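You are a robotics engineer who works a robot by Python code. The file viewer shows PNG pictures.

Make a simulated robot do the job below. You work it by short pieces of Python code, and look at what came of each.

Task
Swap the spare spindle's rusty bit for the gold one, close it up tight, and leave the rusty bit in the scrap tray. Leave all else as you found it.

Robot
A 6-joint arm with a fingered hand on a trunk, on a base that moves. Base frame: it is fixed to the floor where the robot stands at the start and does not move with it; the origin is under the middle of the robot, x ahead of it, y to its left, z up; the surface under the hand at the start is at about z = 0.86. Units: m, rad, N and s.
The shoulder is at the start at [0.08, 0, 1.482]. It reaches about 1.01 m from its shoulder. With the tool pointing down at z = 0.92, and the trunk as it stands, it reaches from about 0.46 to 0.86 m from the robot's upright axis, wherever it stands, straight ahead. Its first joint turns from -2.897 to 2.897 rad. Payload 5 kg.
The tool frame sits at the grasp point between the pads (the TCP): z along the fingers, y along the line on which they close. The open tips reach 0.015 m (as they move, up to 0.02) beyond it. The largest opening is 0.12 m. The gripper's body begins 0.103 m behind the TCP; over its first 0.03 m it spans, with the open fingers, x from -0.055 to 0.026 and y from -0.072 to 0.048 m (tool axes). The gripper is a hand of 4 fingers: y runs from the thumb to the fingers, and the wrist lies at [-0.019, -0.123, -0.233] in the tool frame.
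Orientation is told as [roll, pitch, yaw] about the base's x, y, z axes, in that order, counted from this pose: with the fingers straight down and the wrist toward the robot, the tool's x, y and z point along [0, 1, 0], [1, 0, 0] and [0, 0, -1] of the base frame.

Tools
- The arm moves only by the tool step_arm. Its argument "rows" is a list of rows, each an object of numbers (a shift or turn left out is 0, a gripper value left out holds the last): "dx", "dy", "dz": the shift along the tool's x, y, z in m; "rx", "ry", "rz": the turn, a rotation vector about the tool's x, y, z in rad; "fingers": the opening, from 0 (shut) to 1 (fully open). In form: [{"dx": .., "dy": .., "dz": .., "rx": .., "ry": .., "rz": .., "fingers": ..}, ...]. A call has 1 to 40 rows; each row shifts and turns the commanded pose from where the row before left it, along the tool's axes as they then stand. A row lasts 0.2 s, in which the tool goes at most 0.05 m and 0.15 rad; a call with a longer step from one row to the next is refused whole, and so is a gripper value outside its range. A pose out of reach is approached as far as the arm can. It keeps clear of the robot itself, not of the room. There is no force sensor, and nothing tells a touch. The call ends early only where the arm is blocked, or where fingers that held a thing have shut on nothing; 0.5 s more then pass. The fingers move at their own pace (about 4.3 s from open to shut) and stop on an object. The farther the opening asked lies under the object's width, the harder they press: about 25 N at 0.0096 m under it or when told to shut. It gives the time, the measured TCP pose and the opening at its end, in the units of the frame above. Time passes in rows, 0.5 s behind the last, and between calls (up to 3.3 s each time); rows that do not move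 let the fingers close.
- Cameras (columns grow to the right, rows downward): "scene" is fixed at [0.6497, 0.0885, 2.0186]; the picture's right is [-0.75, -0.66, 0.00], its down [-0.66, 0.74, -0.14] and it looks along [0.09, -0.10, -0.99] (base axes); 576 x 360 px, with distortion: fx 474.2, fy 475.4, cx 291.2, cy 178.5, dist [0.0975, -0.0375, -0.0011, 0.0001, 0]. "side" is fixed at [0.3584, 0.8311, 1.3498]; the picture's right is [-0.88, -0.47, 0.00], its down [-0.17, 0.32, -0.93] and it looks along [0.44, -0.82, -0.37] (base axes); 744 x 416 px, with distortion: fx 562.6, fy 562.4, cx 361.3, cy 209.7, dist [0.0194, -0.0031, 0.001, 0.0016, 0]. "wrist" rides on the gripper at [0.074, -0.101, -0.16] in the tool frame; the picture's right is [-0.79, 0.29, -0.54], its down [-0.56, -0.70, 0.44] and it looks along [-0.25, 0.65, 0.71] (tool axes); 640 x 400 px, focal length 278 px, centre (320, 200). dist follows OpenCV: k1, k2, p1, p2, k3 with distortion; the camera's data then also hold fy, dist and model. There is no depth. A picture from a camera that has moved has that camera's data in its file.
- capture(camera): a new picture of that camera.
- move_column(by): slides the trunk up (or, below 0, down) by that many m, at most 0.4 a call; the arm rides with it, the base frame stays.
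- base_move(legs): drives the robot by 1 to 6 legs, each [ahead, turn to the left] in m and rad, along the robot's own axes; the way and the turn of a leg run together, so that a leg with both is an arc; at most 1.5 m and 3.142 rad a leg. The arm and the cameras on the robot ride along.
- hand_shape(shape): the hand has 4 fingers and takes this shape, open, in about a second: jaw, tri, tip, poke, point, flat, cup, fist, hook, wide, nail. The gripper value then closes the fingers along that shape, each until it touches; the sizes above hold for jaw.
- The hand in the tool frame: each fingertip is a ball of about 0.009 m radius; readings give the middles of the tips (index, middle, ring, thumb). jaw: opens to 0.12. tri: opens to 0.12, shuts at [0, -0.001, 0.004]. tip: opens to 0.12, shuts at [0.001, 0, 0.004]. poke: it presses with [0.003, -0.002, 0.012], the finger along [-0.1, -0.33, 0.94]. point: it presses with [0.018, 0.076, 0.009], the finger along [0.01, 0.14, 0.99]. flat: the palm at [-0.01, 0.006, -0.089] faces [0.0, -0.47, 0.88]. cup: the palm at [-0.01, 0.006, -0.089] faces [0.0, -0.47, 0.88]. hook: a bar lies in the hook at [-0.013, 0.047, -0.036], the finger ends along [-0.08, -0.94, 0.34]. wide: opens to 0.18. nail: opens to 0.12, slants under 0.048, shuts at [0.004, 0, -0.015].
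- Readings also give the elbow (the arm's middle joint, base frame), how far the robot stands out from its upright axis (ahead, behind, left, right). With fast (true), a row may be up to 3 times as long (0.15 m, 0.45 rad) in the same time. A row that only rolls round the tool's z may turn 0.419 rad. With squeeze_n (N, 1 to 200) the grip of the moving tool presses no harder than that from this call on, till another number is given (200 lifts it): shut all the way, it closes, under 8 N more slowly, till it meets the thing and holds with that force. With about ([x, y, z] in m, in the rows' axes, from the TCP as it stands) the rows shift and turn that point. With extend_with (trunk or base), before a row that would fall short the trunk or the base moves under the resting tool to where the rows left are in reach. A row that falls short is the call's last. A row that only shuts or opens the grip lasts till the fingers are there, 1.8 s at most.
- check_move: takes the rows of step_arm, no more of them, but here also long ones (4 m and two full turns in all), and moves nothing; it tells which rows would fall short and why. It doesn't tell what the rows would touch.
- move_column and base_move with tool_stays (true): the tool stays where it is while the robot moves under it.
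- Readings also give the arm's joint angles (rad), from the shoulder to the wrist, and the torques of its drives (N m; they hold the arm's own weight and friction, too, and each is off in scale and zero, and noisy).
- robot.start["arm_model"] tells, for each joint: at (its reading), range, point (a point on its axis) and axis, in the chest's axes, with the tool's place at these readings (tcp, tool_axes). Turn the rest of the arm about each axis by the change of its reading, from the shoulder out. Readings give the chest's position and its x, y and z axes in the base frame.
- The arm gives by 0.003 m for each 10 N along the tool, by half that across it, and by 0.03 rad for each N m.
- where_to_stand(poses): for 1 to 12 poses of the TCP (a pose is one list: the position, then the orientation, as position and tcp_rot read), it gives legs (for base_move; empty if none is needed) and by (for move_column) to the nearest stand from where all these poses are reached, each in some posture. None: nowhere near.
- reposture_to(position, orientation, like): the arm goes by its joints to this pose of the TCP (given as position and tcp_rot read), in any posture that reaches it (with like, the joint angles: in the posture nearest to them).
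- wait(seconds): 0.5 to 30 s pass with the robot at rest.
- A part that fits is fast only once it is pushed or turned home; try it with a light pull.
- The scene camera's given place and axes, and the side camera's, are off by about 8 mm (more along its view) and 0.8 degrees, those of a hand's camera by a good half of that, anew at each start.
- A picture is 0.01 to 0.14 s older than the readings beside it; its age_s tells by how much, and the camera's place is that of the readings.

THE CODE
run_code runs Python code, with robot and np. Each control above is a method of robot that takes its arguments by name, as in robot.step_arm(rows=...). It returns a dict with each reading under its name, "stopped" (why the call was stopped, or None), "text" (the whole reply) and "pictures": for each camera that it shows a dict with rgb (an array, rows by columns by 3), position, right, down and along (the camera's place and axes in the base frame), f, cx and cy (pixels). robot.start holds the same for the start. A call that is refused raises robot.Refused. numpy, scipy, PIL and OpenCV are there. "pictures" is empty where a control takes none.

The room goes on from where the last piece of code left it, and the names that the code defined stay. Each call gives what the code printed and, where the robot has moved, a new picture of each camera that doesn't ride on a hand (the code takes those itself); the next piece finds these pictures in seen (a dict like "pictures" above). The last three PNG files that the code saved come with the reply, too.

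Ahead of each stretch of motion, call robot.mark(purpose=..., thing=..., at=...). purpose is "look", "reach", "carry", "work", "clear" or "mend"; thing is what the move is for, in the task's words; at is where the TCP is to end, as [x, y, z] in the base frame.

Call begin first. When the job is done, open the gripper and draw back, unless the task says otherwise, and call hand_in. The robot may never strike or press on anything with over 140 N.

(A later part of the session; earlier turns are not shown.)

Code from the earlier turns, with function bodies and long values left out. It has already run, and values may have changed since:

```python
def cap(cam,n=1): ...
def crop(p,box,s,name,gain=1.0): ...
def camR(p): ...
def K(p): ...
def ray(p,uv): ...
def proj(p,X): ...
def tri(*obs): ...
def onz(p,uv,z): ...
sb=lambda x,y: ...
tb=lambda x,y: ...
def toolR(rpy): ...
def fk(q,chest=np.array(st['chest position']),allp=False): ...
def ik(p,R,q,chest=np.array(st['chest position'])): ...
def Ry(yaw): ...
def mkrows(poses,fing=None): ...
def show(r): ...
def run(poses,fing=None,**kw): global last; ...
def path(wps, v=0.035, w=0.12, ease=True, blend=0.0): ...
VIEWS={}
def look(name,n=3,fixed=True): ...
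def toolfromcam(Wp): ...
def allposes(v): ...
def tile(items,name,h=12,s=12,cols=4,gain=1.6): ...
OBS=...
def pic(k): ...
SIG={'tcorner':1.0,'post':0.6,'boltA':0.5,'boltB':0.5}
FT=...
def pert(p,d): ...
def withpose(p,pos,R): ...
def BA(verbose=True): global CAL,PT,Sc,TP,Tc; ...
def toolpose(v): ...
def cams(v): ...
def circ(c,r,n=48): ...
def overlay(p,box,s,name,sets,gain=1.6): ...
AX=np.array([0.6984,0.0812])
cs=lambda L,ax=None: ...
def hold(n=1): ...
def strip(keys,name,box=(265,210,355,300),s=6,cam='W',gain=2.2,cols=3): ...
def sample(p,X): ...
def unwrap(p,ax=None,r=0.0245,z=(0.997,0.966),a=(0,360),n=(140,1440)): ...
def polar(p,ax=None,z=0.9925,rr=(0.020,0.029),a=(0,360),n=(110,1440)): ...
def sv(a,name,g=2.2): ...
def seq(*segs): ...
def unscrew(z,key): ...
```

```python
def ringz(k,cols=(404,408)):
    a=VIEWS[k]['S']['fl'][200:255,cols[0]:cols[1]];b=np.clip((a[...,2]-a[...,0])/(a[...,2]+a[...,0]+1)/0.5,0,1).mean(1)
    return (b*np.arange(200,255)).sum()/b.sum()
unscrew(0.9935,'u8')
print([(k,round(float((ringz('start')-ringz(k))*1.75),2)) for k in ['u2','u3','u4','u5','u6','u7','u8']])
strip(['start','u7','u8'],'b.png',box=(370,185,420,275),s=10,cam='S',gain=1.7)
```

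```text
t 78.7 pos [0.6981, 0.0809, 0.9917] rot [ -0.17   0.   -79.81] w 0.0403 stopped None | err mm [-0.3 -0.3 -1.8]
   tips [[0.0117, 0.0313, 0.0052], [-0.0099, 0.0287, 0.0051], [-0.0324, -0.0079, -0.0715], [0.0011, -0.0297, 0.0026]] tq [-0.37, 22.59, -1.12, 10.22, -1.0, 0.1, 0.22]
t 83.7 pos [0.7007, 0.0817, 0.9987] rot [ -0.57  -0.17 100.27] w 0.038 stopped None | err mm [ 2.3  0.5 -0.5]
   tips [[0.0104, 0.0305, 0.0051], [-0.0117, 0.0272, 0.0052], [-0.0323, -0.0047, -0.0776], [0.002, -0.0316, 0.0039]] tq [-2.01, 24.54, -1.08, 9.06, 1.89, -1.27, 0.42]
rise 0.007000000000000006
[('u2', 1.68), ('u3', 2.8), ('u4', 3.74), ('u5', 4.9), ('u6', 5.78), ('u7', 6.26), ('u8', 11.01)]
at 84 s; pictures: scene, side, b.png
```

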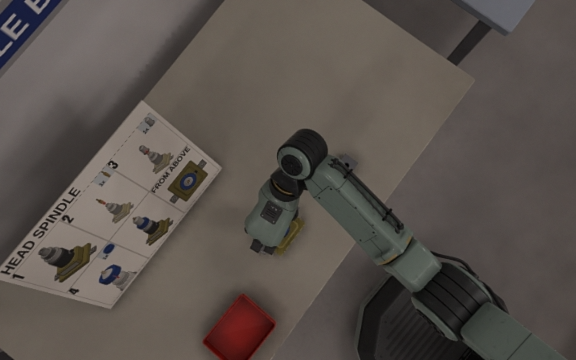

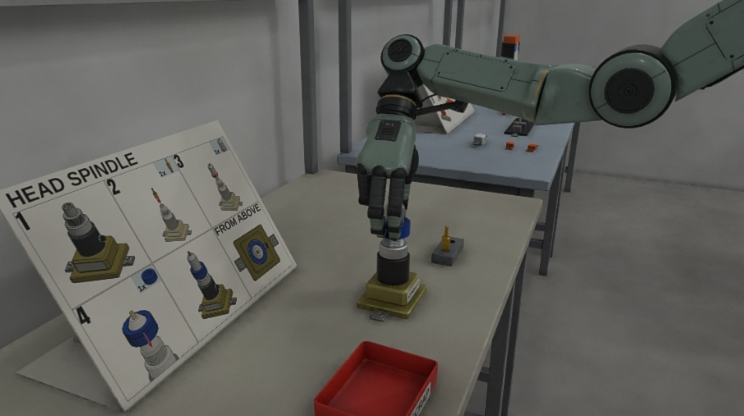

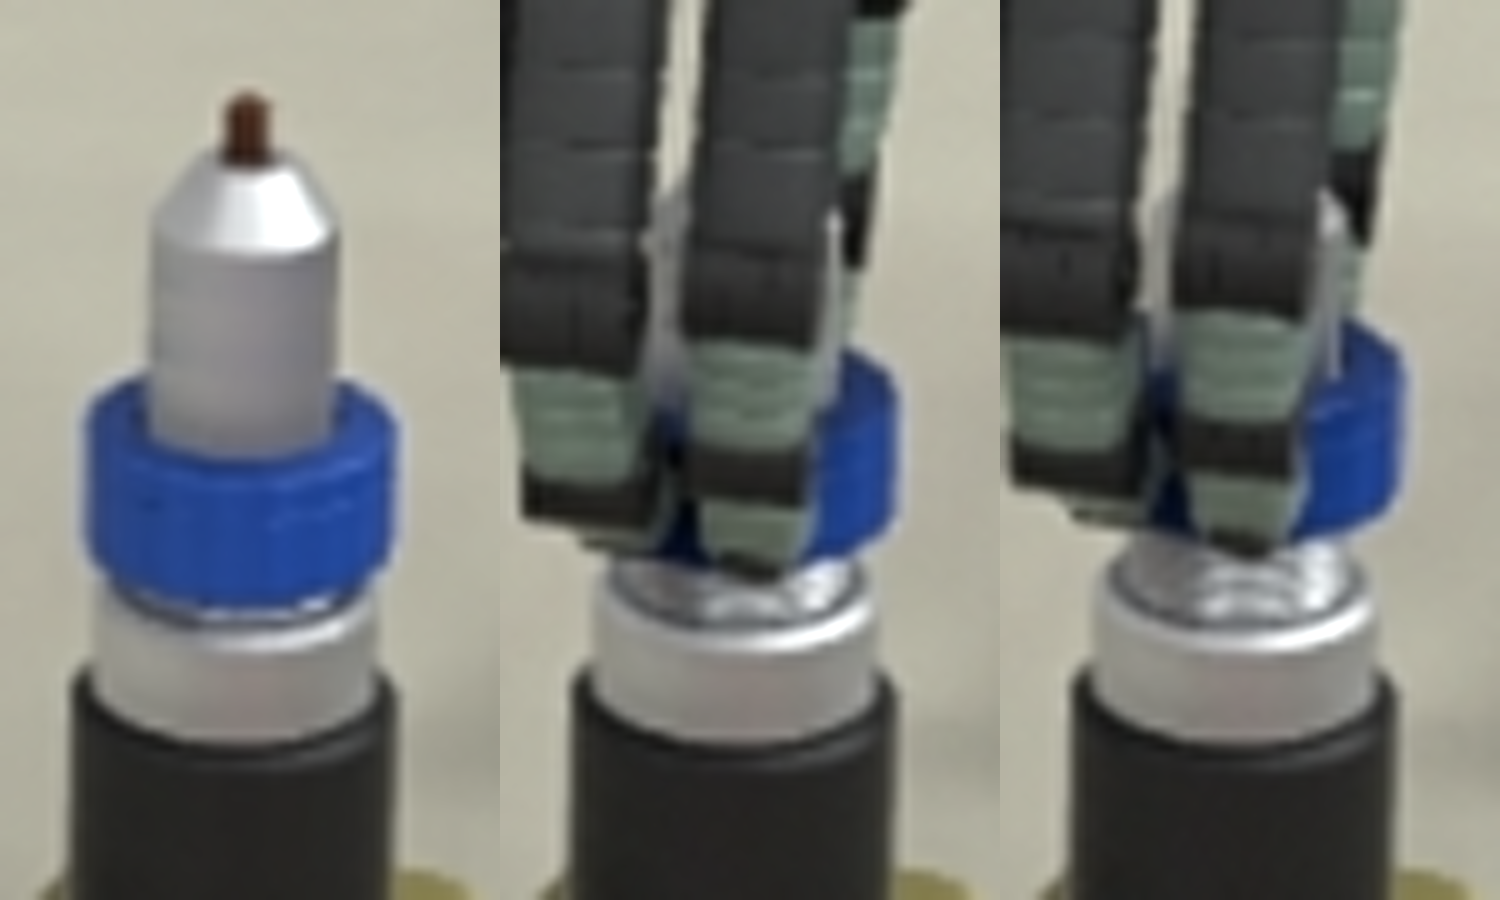

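```python
v=look('u8',n=8)
strip(['u7','u8'],'c.png',box=(250,200,380,330),s=6,gain=1.8)
C=cams(v)
overlay(C['W'],(230,195,390,335),7,'a.png',cs([(1.0035,0.025),(0.983,0.025),(1.027,0.015),(1.038,0.008),(1.0035,0.016),(0.951,0.026)]))
allposes(v)
```

```text
read [0.7007 0.0817 0.9987] [ -0.57  -0.17 100.27] 
cam  [0.6983 0.0804 0.9979] [ -0.45  -0.15 100.22] 
fk   [0.7012 0.0825 0.9991] [ -0.62  -0.04 100.12]
cam in tool [ 0.0748 -0.1015 -0.1598]
at 84 s; pictures: c.png, a.png
```

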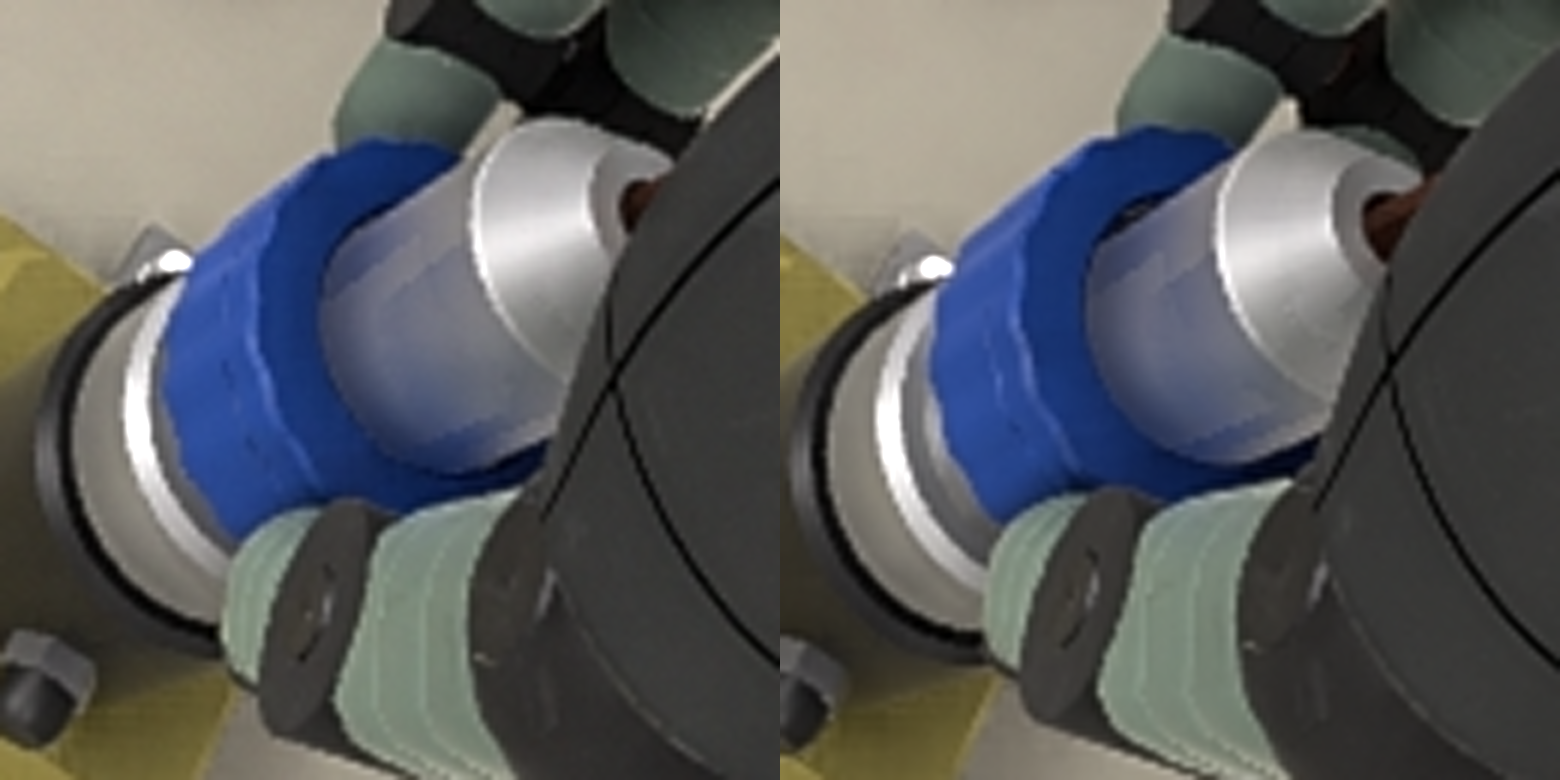

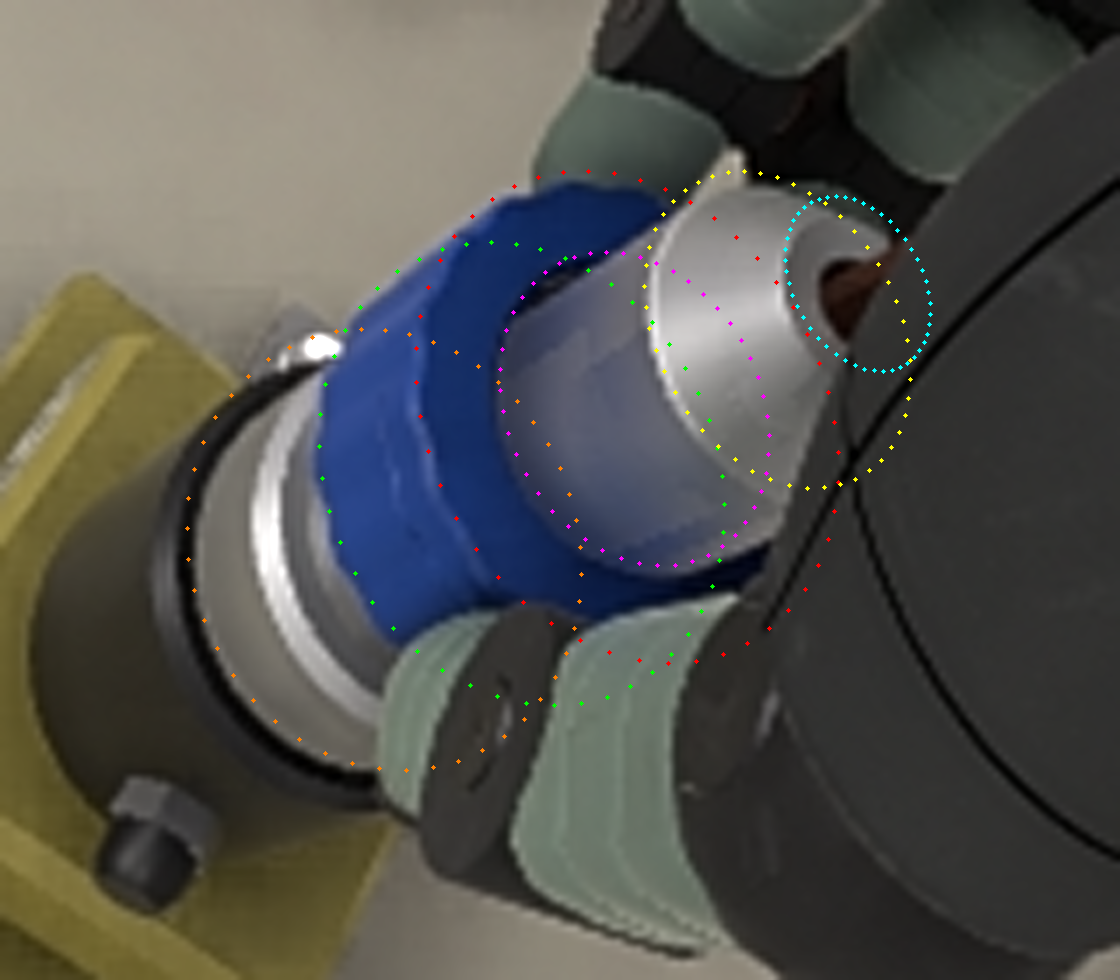

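```python
it=[]
for k in ['a3','u1','b1','u2','u5','u8']:
    Wc=cams(VIEWS[k])['W']
    for n in ['boltA','boltB','card','cardc','post']:
        uv=proj(Wc,PT[n]); 
        if 4<uv[0]<636 and 4<uv[1]<396 and (PT[n]-Wc['position'])@Wc['along']>0: it.append((n+' '+k,Wc,uv.round(1)))
print([(a,tuple(c.tolist())) for a,b,c in it])
tile(it[:20],'a.png',cols=5)
crop(VIEWS['u8']['W'],(0,0,640,400),2,'b.png',1.4)
```

```text
[('boltA a3', (219.9, 350.0)), ('boltB a3', (285.4, 242.6)), ('card a3', (105.5, 140.4)), ('boltA u1', (190.6, 293.2)), ('boltB u1', (309.6, 287.8)), ('card u1', (273.0, 142.1)), ('cardc u1', (231.2, 75.8)), ('post u1', (439.9, 124.0)), ('boltA b1', (220.7, 352.5)), ('boltB b1', (285.5, 245.2)), ('card b1', (106.9, 145.1)), ('boltA u2', (282.2, 245.1)), ('boltB u2', (218.9, 351.1)), ('cardc u2', (456.7, 366.8)), ('boltA u5', (282.2, 244.5)), ('boltB u5', (220.1, 349.3)), ('cardc u5', (454.7, 364.4)), ('boltA u8', (277.8, 247.3)), ('boltB u8', (215.2, 350.7)), ('cardc u8', (447.1, 366.1))]
at 84 s; pictures: a.png, b.png
```

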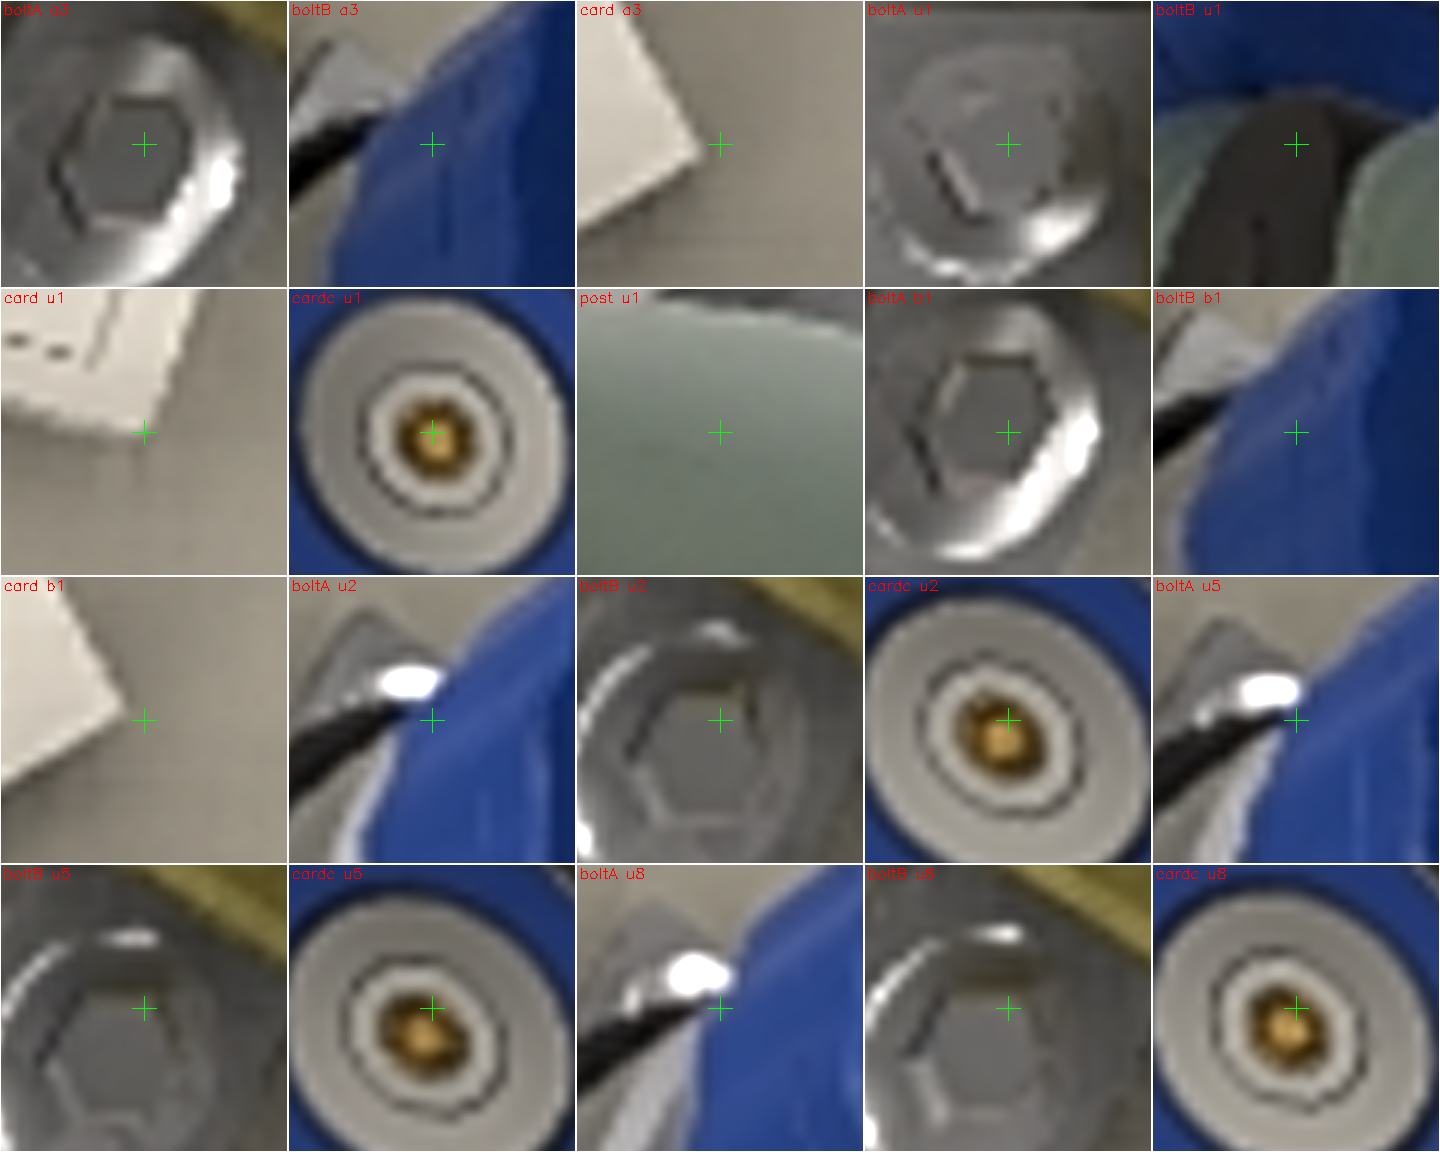

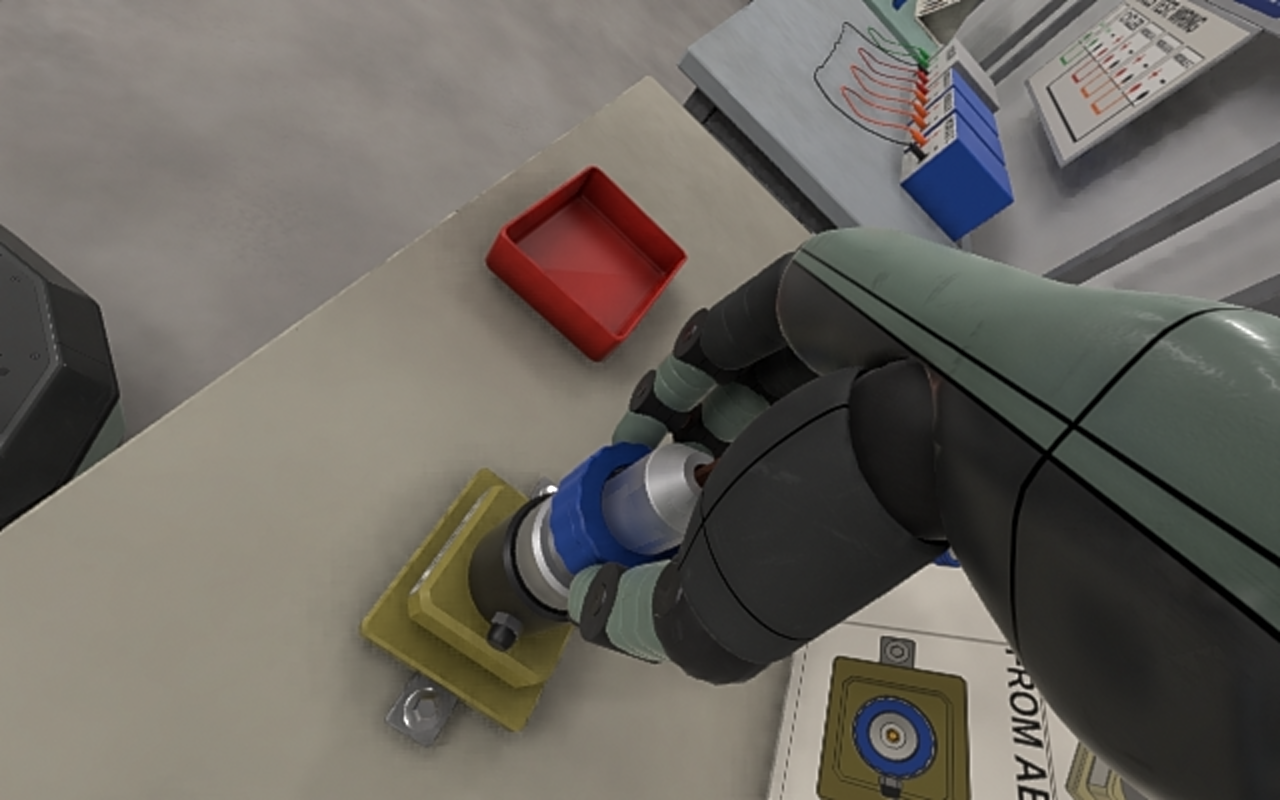

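```python
def pick(it,i,xy,cols=5,h=12,s=12):
    n=2*h*s;c=np.array([(i%cols+0.5)*n,(i//cols+0.5)*n]);lab,_,uv=it[i];a,b=lab.split()
    OBS.setdefault(a,{})[b]=tuple(np.array(uv)+(np.array(xy)-c)/s)
for i,xy in [(0,(132,156)),(2,(702,157)),(3,(1005,147)),(5,(146,437)),(6,(435,441)),(8,(993,421)),(10,(127,711)),(12,(698,757)),(13,(1002,738)),(15,(118,1053)),(16,(423,1037)),(18,(983,1050)),(19,(1288,1029))]: pick(it,i,xy)
ALLV=VIEWS
def BA2(verbose=True):
    global VIEWS
    used={k for n in OBS for k in OBS[n]}|{f[0] for f in FT}
    VIEWS={k:x for k,x in ALLV.items() if k in used}
    try: BA(verbose)
    finally: VIEWS=ALLV
D=np.array([toolR(x['r']['tcp_rot']).T@(x['W']['position']-np.array(x['r']['position'])) for x in VIEWS.values()]);print(D.mean(0),D.std(0))
SIG['boltA']=SIG['boltB']=0.35
BA2();print(CAL[0],(PT['boltA']+PT['boltB'])/2)
```

```text
[ 0.0741 -0.1011 -0.1605] [0.0011 0.001  0.0009]
start pose d [-0.1 -0.7 -0.3] [0.01 0.08 0.09] camres [-0.1  0.6 -0.2] [ 0.02  0.05 -0.03]
a1 pose d [ 0.8 -0.7 -0.2] [-0.06 -0.05 -0.08] camres [-0.   0.2  0.1] [ 0.02 -0.    0.05]
a2 pose d [ 0.2 -0.1 -0.3] [ 0.08  0.01 -0.06] camres [-0.2  0.4  0.2] [-0.07 -0.   -0.01]
a3 pose d [-0.4  0.   1. ] [-0.14 -0.07 -0.03] camres [ 0.7 -0.9 -0.3] [-0.04  0.03 -0.06]
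u1 pose d [0.5 0.5 0.5] [-0.05  0.11 -0.11] camres [-0.3 -0.2 -0.2] [-0.1   0.07  0.06]
u2 pose d [ 0.5 -1.   0.4] [0.01 0.06 0.05] camres [-0.2  0.3 -0.3] [ 0.03 -0.01 -0.02]
b1 pose d [-0.1  0.4 -0.9] [-0.08  0.02  0.04] camres [-0.5  0.   0.5] [ 0.1  -0.05  0.01]
u5 pose d [-0.7  0.3  0.7] [0.07 0.04 0.05] camres [ 0.2  0.1 -0.3] [ 0.04 -0.    0.04]
u8 pose d [-0.5 -0.4 -0.3] [-0.02  0.03  0.02] camres [0.3 0.4 0.2] [-0.01 -0.08 -0.01]
rtip [0.699  0.0805 1.0464] {'S': (0.1, 0.3), 'T': (-0.1, 0.1), 'a1': (0.0, -0.2), 'a2': (0.1, 0.1)}
gtip [ 0.6735 -0.0991  0.9317] {'S': (0.2, -0.0), 'T': (0.4, -0.5), 'a1': (-0.6, -0.0), 'a2': (0.1, -0.2)}
hole [ 0.677  -0.145   0.8796] {'S': (-0.5, 0.1), 'T': (-0.0, 0.3), 'start': (-0.0, 0.0), 'a1': (0.2, 0.1), 'a2': (0.1, -0.0)}
boltA [0.6938 0.1411 0.8693] {'S': (-0.5, -0.6), 'T': (-0.0, -0.1), 'a1': (0.2, 0.5), 'a2': (-0.5, 0.2), 'a3': (-0.1, -0.1), 'u1': (0.3, 0.1), 'b1': (0.0, 0.2)}
boltB [0.7044 0.0194 0.87  ] {'T': (-0.4, 0.1), 'a1': (0.2, 0.0), 'u2': (0.0, 0.0), 'u5': (-0.1, -0.0), 'u8': (0.0, -0.1)}
card [0.9038 0.0617 0.8651] {'S': (0.1, 0.5), 'T': (0.2, -0.0), 'a1': (-0.3, -0.2), 'a2': (-0.0, -0.3), 'a3': (0.2, -0.2), 'u1': (-0.2, 0.0), 'b1': (0.1, 0.0)}
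cardc [0.9294 0.1403 0.9209] {'S': (0.0, 0.1), 'T': (-0.1, 0.1), 'a1': (0.1, -0.0), 'a2': (0.1, 0.1), 'u1': (-0.1, -0.2), 'u2': (-0.0, 0.1), 'u5': (0.1, -0.1), 'u8': (-0.0, 0.0)}
post [ 1.1884 -0.4571  0.8593] {'S': (-0.1, -0.5), 'start': (-0.6, 0.6), 'a1': (0.3, 0.2), 'a2': (-0.4, -0.3)}
tcorner [ 0.5791 -0.5321  0.8577] {'S': (0.5, 0.5), 'T': (-0.1, -0.7), 'start': (-0.4, -0.2), 'a1': (0.4, -0.1)}
a1 W 0 [-1.   0.3]
a1 W 1 [-0.6  0.8]
a1 S 0 [0.5 0.9]
a1 S 1 [ 0.3 -0.6]
a1 S 3 [-0.  -0.3]
a2 S 3 [ 0.4 -1. ]
start S 3 [ 0.  -0.5]
cost 51.335037968720684 S [-0.0025 -0.0037 -0.0006 -0.0033 -0.0022 -0.0019] T [ 0.0029  0.0033  0.0146  0.001   0.0024 -0.0056] W [-0.0029  0.0017  0.002  -0.0003 -0.001   0.0015] sd [0.0005 0.0007 0.0007 0.0024 0.0016 0.0013] rtip sd [0.0004 0.0004 0.0007]
[ 0.074  -0.1009 -0.1602] [0.6991 0.0802 0.8697]
at 84 s; pictures: none, as the robot has not moved
```

```python
AX=np.array([0.6990,0.0803])
Wc=cams(VIEWS['a1'])['W'];print('plate corners',onz(Wc,(132,320),0.868),onz(Wc,(10,327),0.868))
Wc=cams(VIEWS['u8'])['W'];print('edge',onz(Wc,(0,266),0.859),onz(Wc,(200,125),0.859))
print('tray',[tri((Wc,a),(Tc,b))[0] for a,b in [((251,117),(276,323)),((309,169),(243,293))]])
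RP=np.array([0.607,-0.022])
robot.mark(purpose='carry',thing='blue ring: lift off and set on the bench',at=[*RP,0.875])
r=run(path([([0.7008,0.0808,1.002],Ry(100)),([0.7008,0.0808,1.028],Ry(100))],v=0.008))
v=look('l1');strip(['u8','l1'],'b.png',box=(365,170,425,275),s=10,cam='S',gain=1.7);strip(['u8','l1'],'c.png',box=(230,200,360,340),s=6,gain=1.8)
```

```text
plate corners [0.6579 0.0279 0.868 ] [0.6523 0.126  0.868 ]
edge [ 0.5373 -0.017   0.859 ] [0.5183 0.2082 0.859 ]
tray [array([0.5584, 0.2441, 0.8977]), array([0.6596, 0.2453, 0.9009])]
t 85.1 pos [0.6999, 0.0832, 1.0303] rot [ -0.23   0.17 100.04] w 0.0386 stopped None | err mm [-0.9  2.4  2.3]
   tips [[0.0104, 0.0305, 0.0051], [-0.0108, 0.028, 0.0053], [-0.0332, -0.0048, -0.078], [0.0, -0.03, 0.0031]] tq [0.18, 25.9, -1.02, 8.86, 1.3, -0.37, 0.29]
at 85 s; pictures: scene, side, b.png, c.png
```

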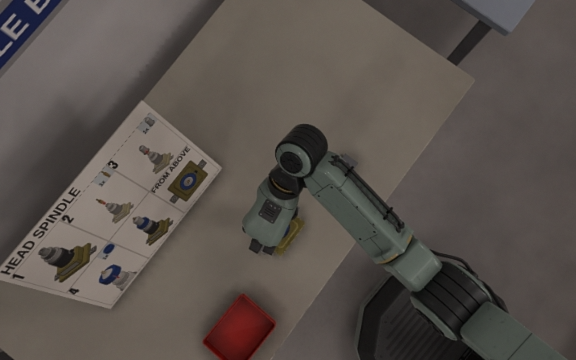

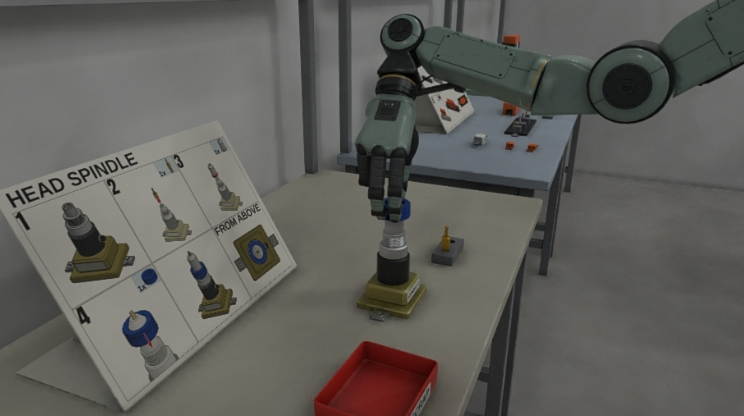

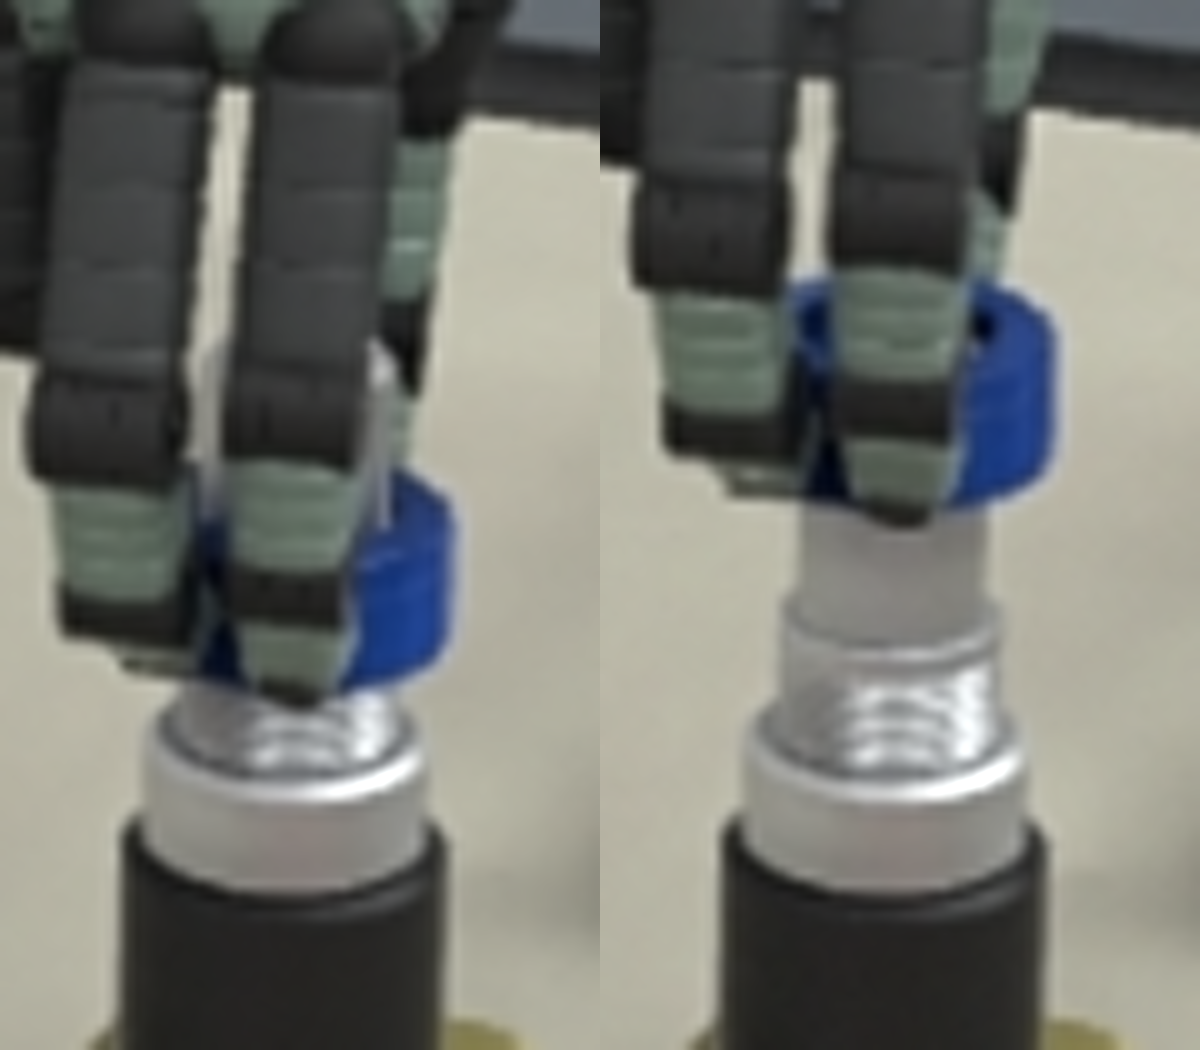

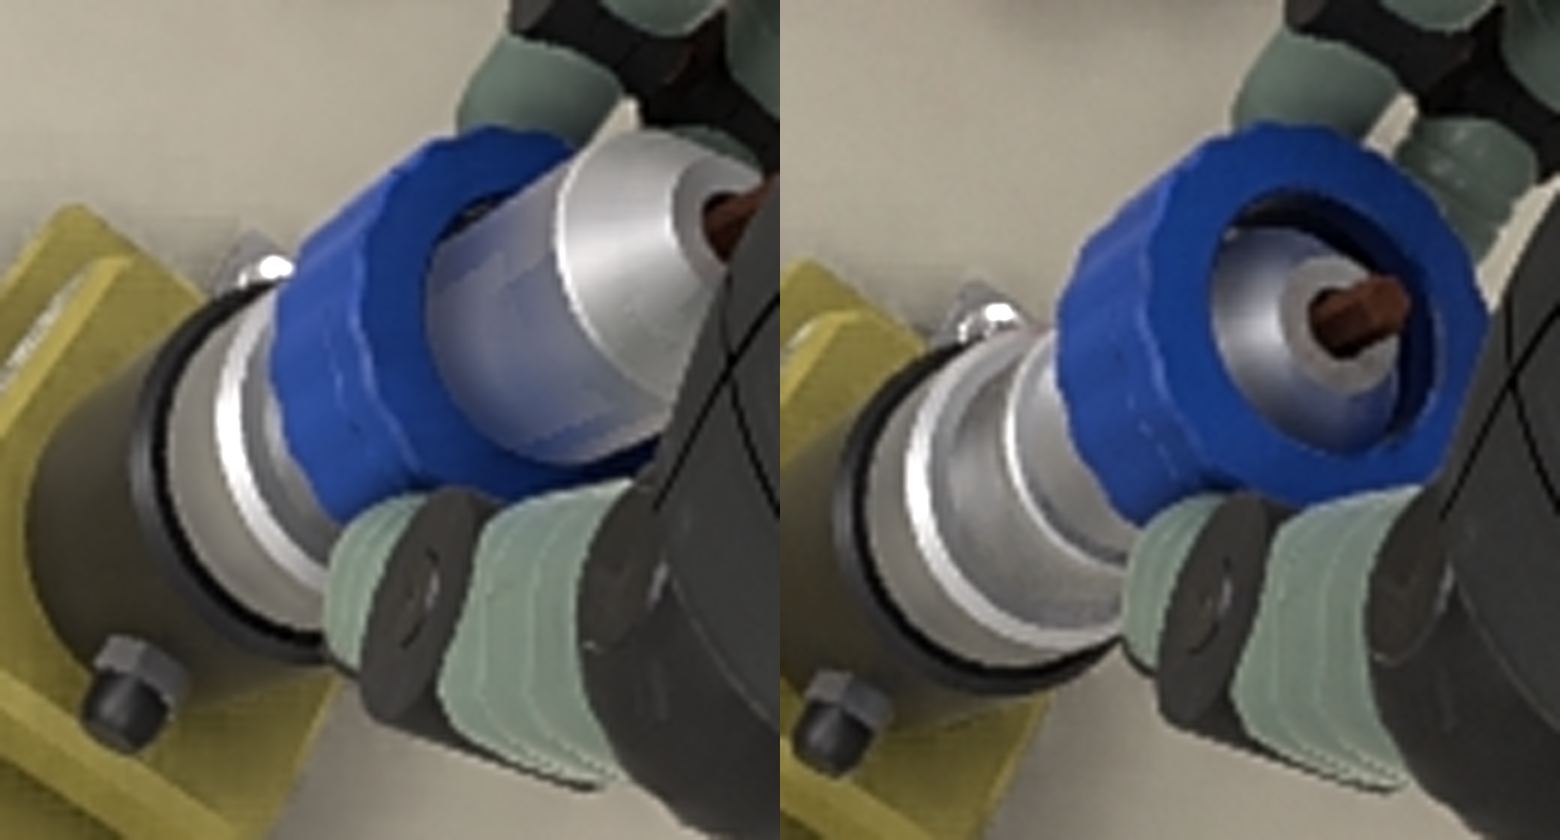

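```python
ps=path([([0.7008,0.0808,1.055],Ry(100)),([0.7008,0.0808,1.085],Ry(90)),([0.635,0.010,1.08],Ry(65)),([*RP,1.0],Ry(42)),([*RP,0.888],Ry(30))],v=0.025,w=0.12,blend=0.7)
print(robot.check_move(rows=mkrows(ps))['text'])
r=run(ps)
v=look('l2');C=cams(v);p,R=toolpose(v)
def tcirc(v,c,r,n=48):
    p,R=toolpose(v);return p+circ(c,r,n)@R.T
sets=[tcirc(v,[0.002,0,0.015],0.025),tcirc(v,[0.002,0,-0.0055],0.025),circ([*RP,0.859],0.025)]
overlay(C['W'],(230,195,390,335),7,'a.png',sets);overlay(C['S'],(420,180,540,290),9,'b.png',sets)
```

```text
every row is in reach
fingertips at the last pose, as now bent (base frame): [[0.627, 0.003, 0.883], [0.636, -0.017, 0.883], [0.619, -0.053, 0.966], [0.581, -0.037, 0.885]]
t 88.8 pos [0.6062, -0.0225, 0.8891] rot [ 0.06  0.06 30.19] w 0.0384 stopped None | err mm [-0.8 -0.5  1.1]
   tips [[0.012, 0.0301, 0.0051], [-0.0108, 0.028, 0.0053], [-0.0332, -0.0048, -0.078], [0.0014, -0.0314, 0.0028]] tq [-0.05, 14.05, -1.03, 11.08, 0.87, 0.78, 0.2]
at 89 s; pictures: scene, side, a.png, b.png
```

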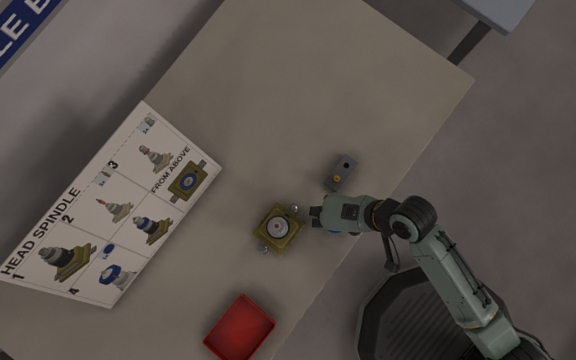

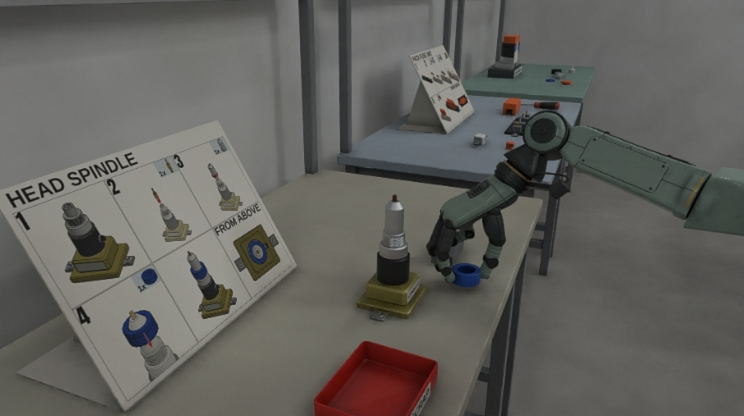

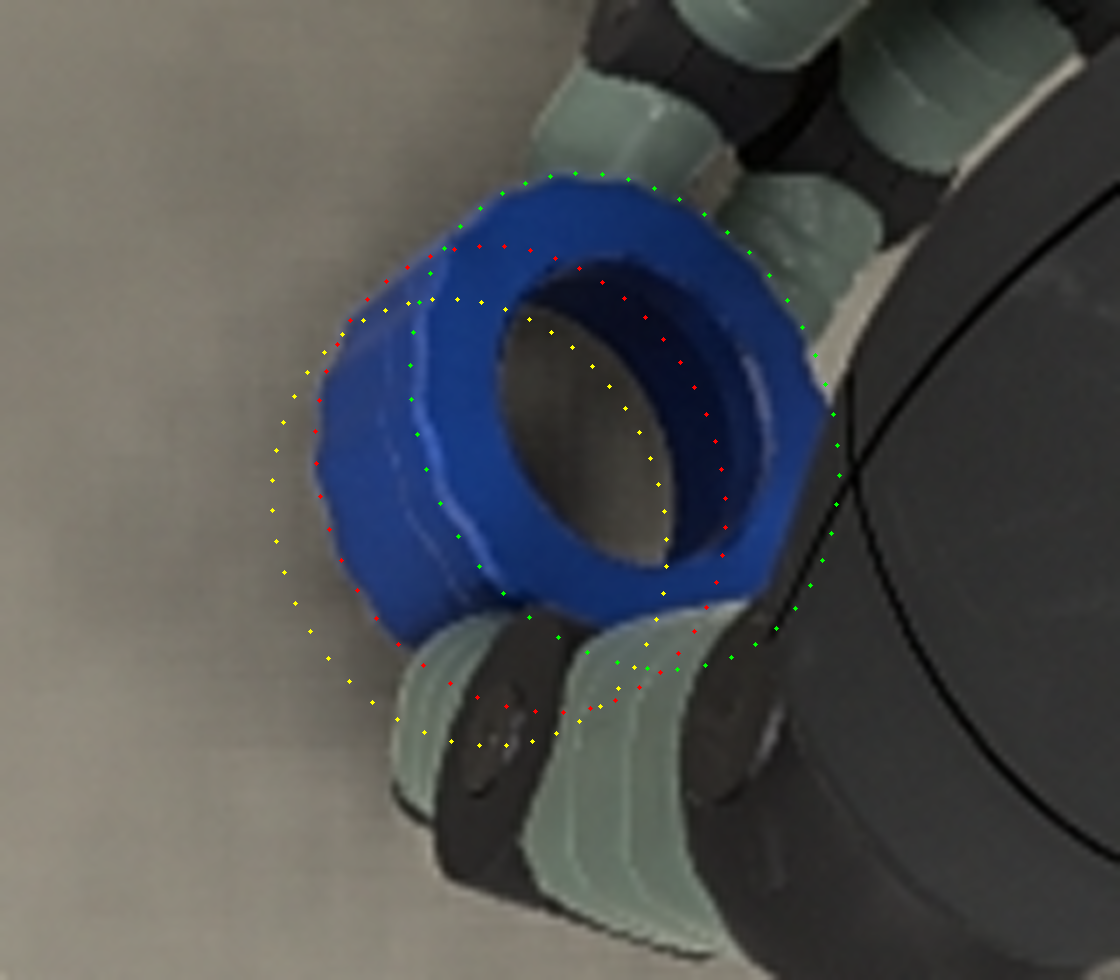

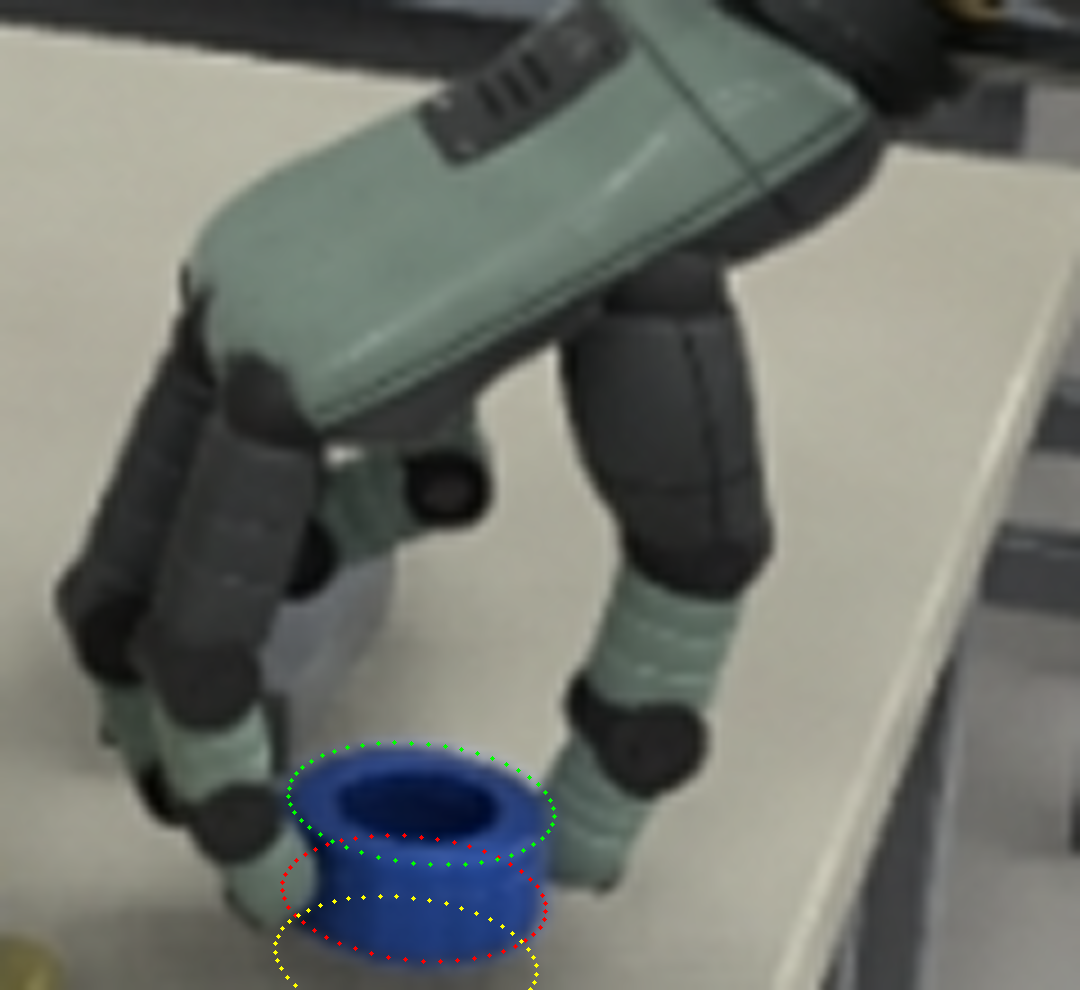

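```python
r=run(path([([*RP,0.8715],Ry(30))],v=0.006))
v=look('l3');print(toolpose(v)[0]);strip(['l2','l3'],'b.png',box=(425,240,505,305),s=10,cam='S',gain=1.7);strip(['l2','l3'],'c.png',box=(250,200,370,320),s=6,gain=1.8)
```

```text
t 90.3 pos [0.6078, -0.023, 0.8769] rot [ 0.   -0.23 30.19] w 0.0396 stopped None | err mm [ 0.8 -1.   5.4]
   tips [[0.0111, 0.0303, 0.0052], [-0.0122, 0.027, 0.0048], [-0.0332, -0.0048, -0.078], [0.0014, -0.0314, 0.0028]] tq [-0.1, 11.09, -1.19, 7.75, 0.0, 0.45, 0.12]
[ 0.6077 -0.0222  0.8768]
at 90 s; pictures: scene, side, b.png, c.png
```

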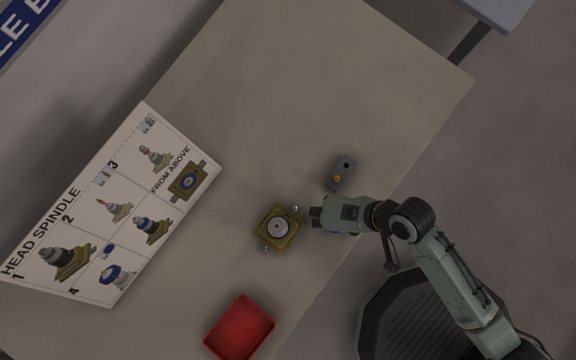

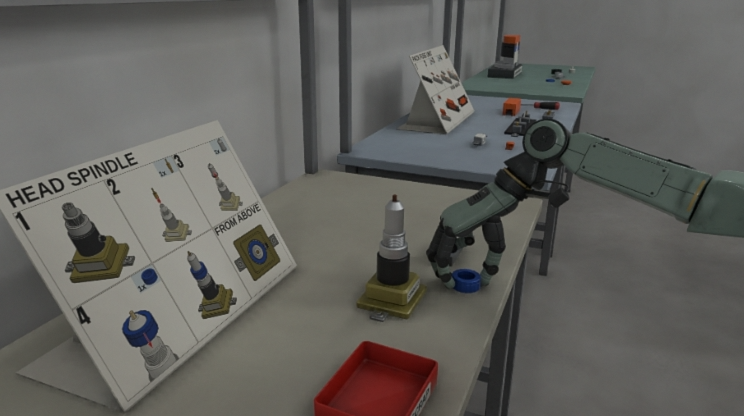

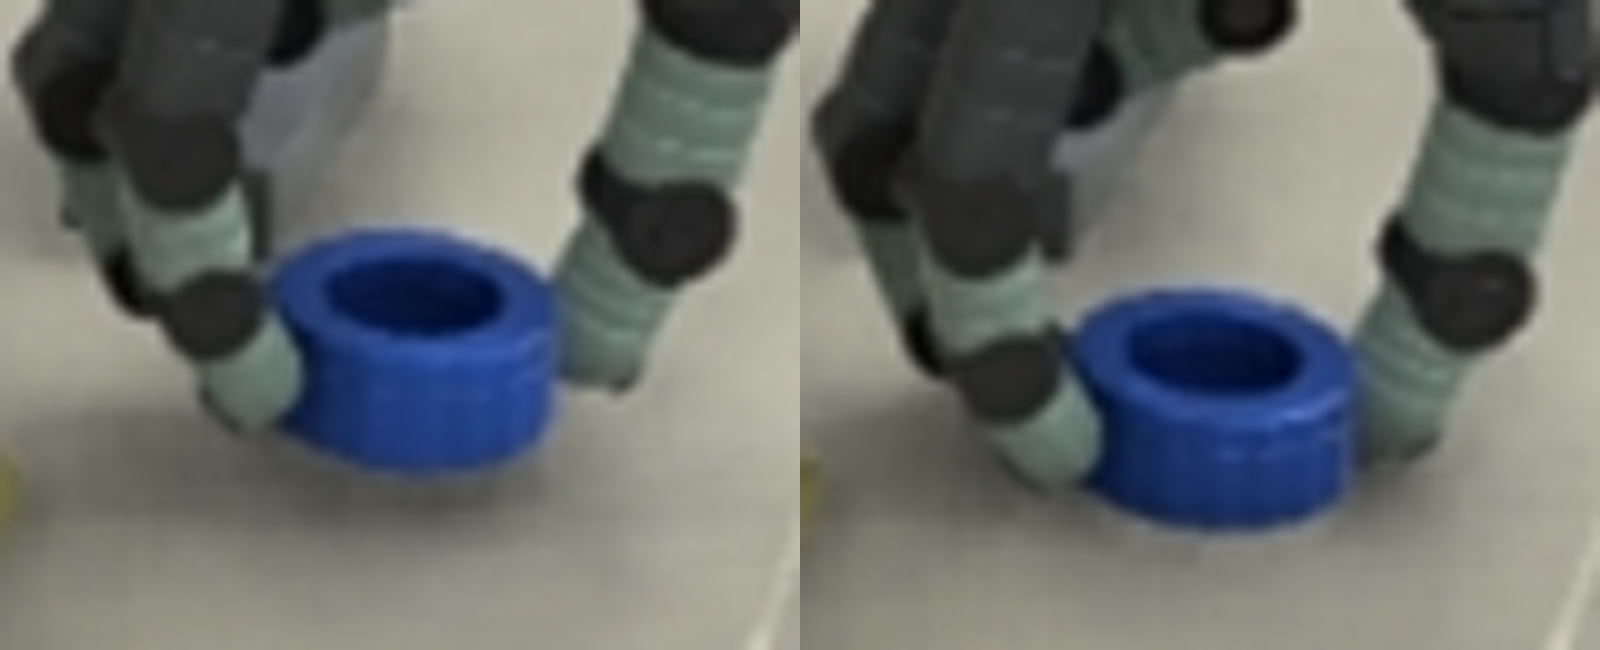

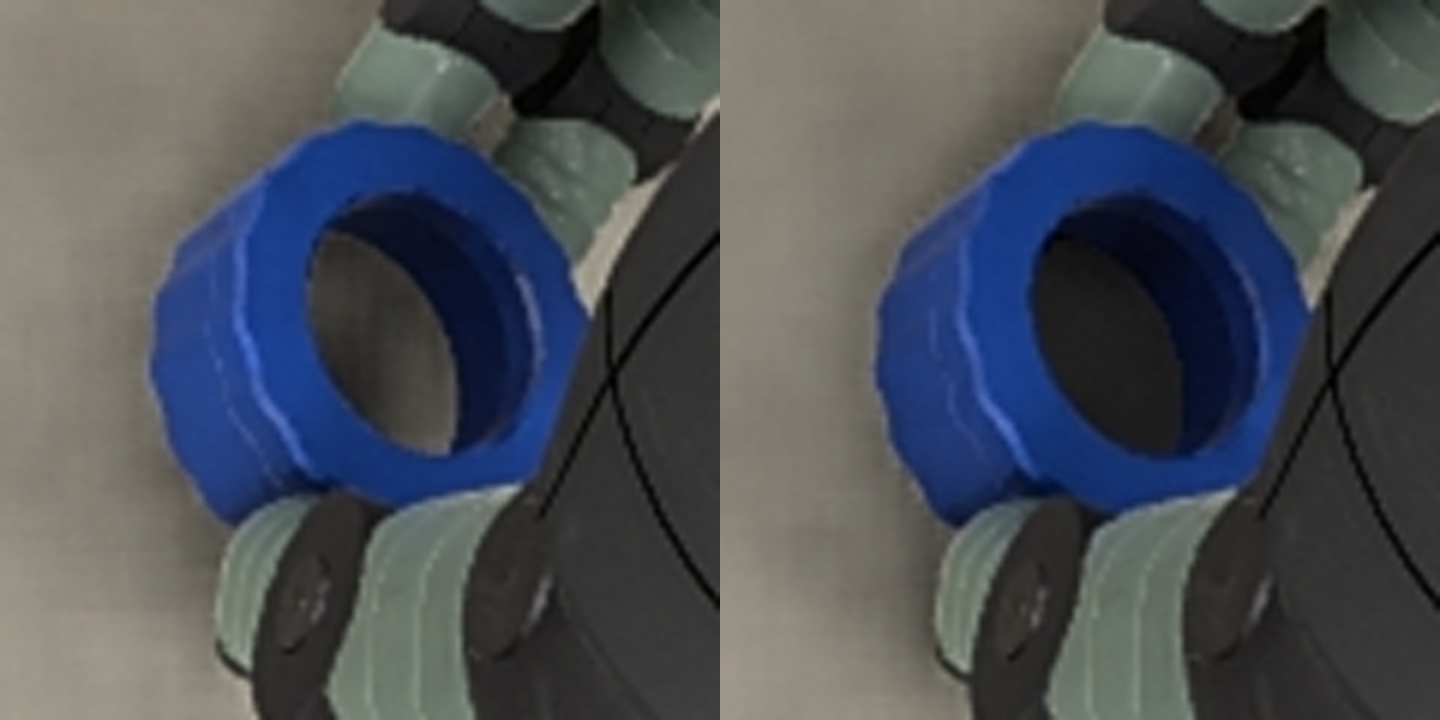

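```python
robot.mark(purpose='clear',thing='blue ring',at=[*RP,0.92])
r=run(*seq((lambda:path([([*RP,0.8765],Ry(30))]),0.52),(lambda:hold(1),0.53),(lambda:path([([*RP,0.92],Ry(30))],v=0.02),None)))
v=look('l4')
robot.mark(purpose='reach',thing='nose sleeve of the spindle',at=[*AX,1.019])
ps=path([([*RP,1.0],Ry(30)),([0.63,0.005,1.085],Ry(30)),([*AX,1.09],Ry(30)),([*AX,1.019],Ry(30))],v=0.028,blend=0.8)
r=run(ps,fing=[None]*(len(ps)-4)+[0.42]*4)
v=look('s1');C=cams(v)
LS=[(1.027,0.015),(1.038,0.008),(0.988,0.017),(0.9855,0.017),(0.969,0.022)]
overlay(C['W'],(230,195,390,335),7,'a.png',cs(LS));overlay(C['S'],(350,160,450,270),10,'b.png',cs(LS))
overlay(cams(VIEWS['l4'])['W'],(220,220,340,340),7,'c.png',cs([(0.8615,0.025),(0.882,0.025),(0.882,0.016)],RP+[-0.0003,0.0015]))
```

```text
t 92.8 pos [0.6044, -0.0237, 0.9201] rot [-0.06  0.11 30.14] w 0.0639 stopped None | err mm [-2.6 -1.7  0.1]
   tips [[0.0115, 0.0402, 0.0046], [-0.0114, 0.0412, 0.0057], [-0.0329, -0.0089, -0.0661], [0.0002, -0.0415, 0.0023]] tq [0.35, 14.55, -0.43, 10.58, 1.02, 0.62, 0.23]
t 96.1 pos [0.7001, 0.079, 1.0195] rot [ 0.06  0.11 30.14] w 0.0496 stopped None | err mm [ 1.1 -1.3  0.5]
   tips [[0.0111, 0.0342, 0.0051], [-0.0108, 0.0344, 0.0057], [-0.0332, -0.0079, -0.066], [-0.0009, -0.0346, 0.0045]] tq [-0.37, 19.65, -1.11, 10.11, 0.58, 0.95, 0.17]
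at 96 s; pictures: scene, side, a.png, b.png, c.png
```

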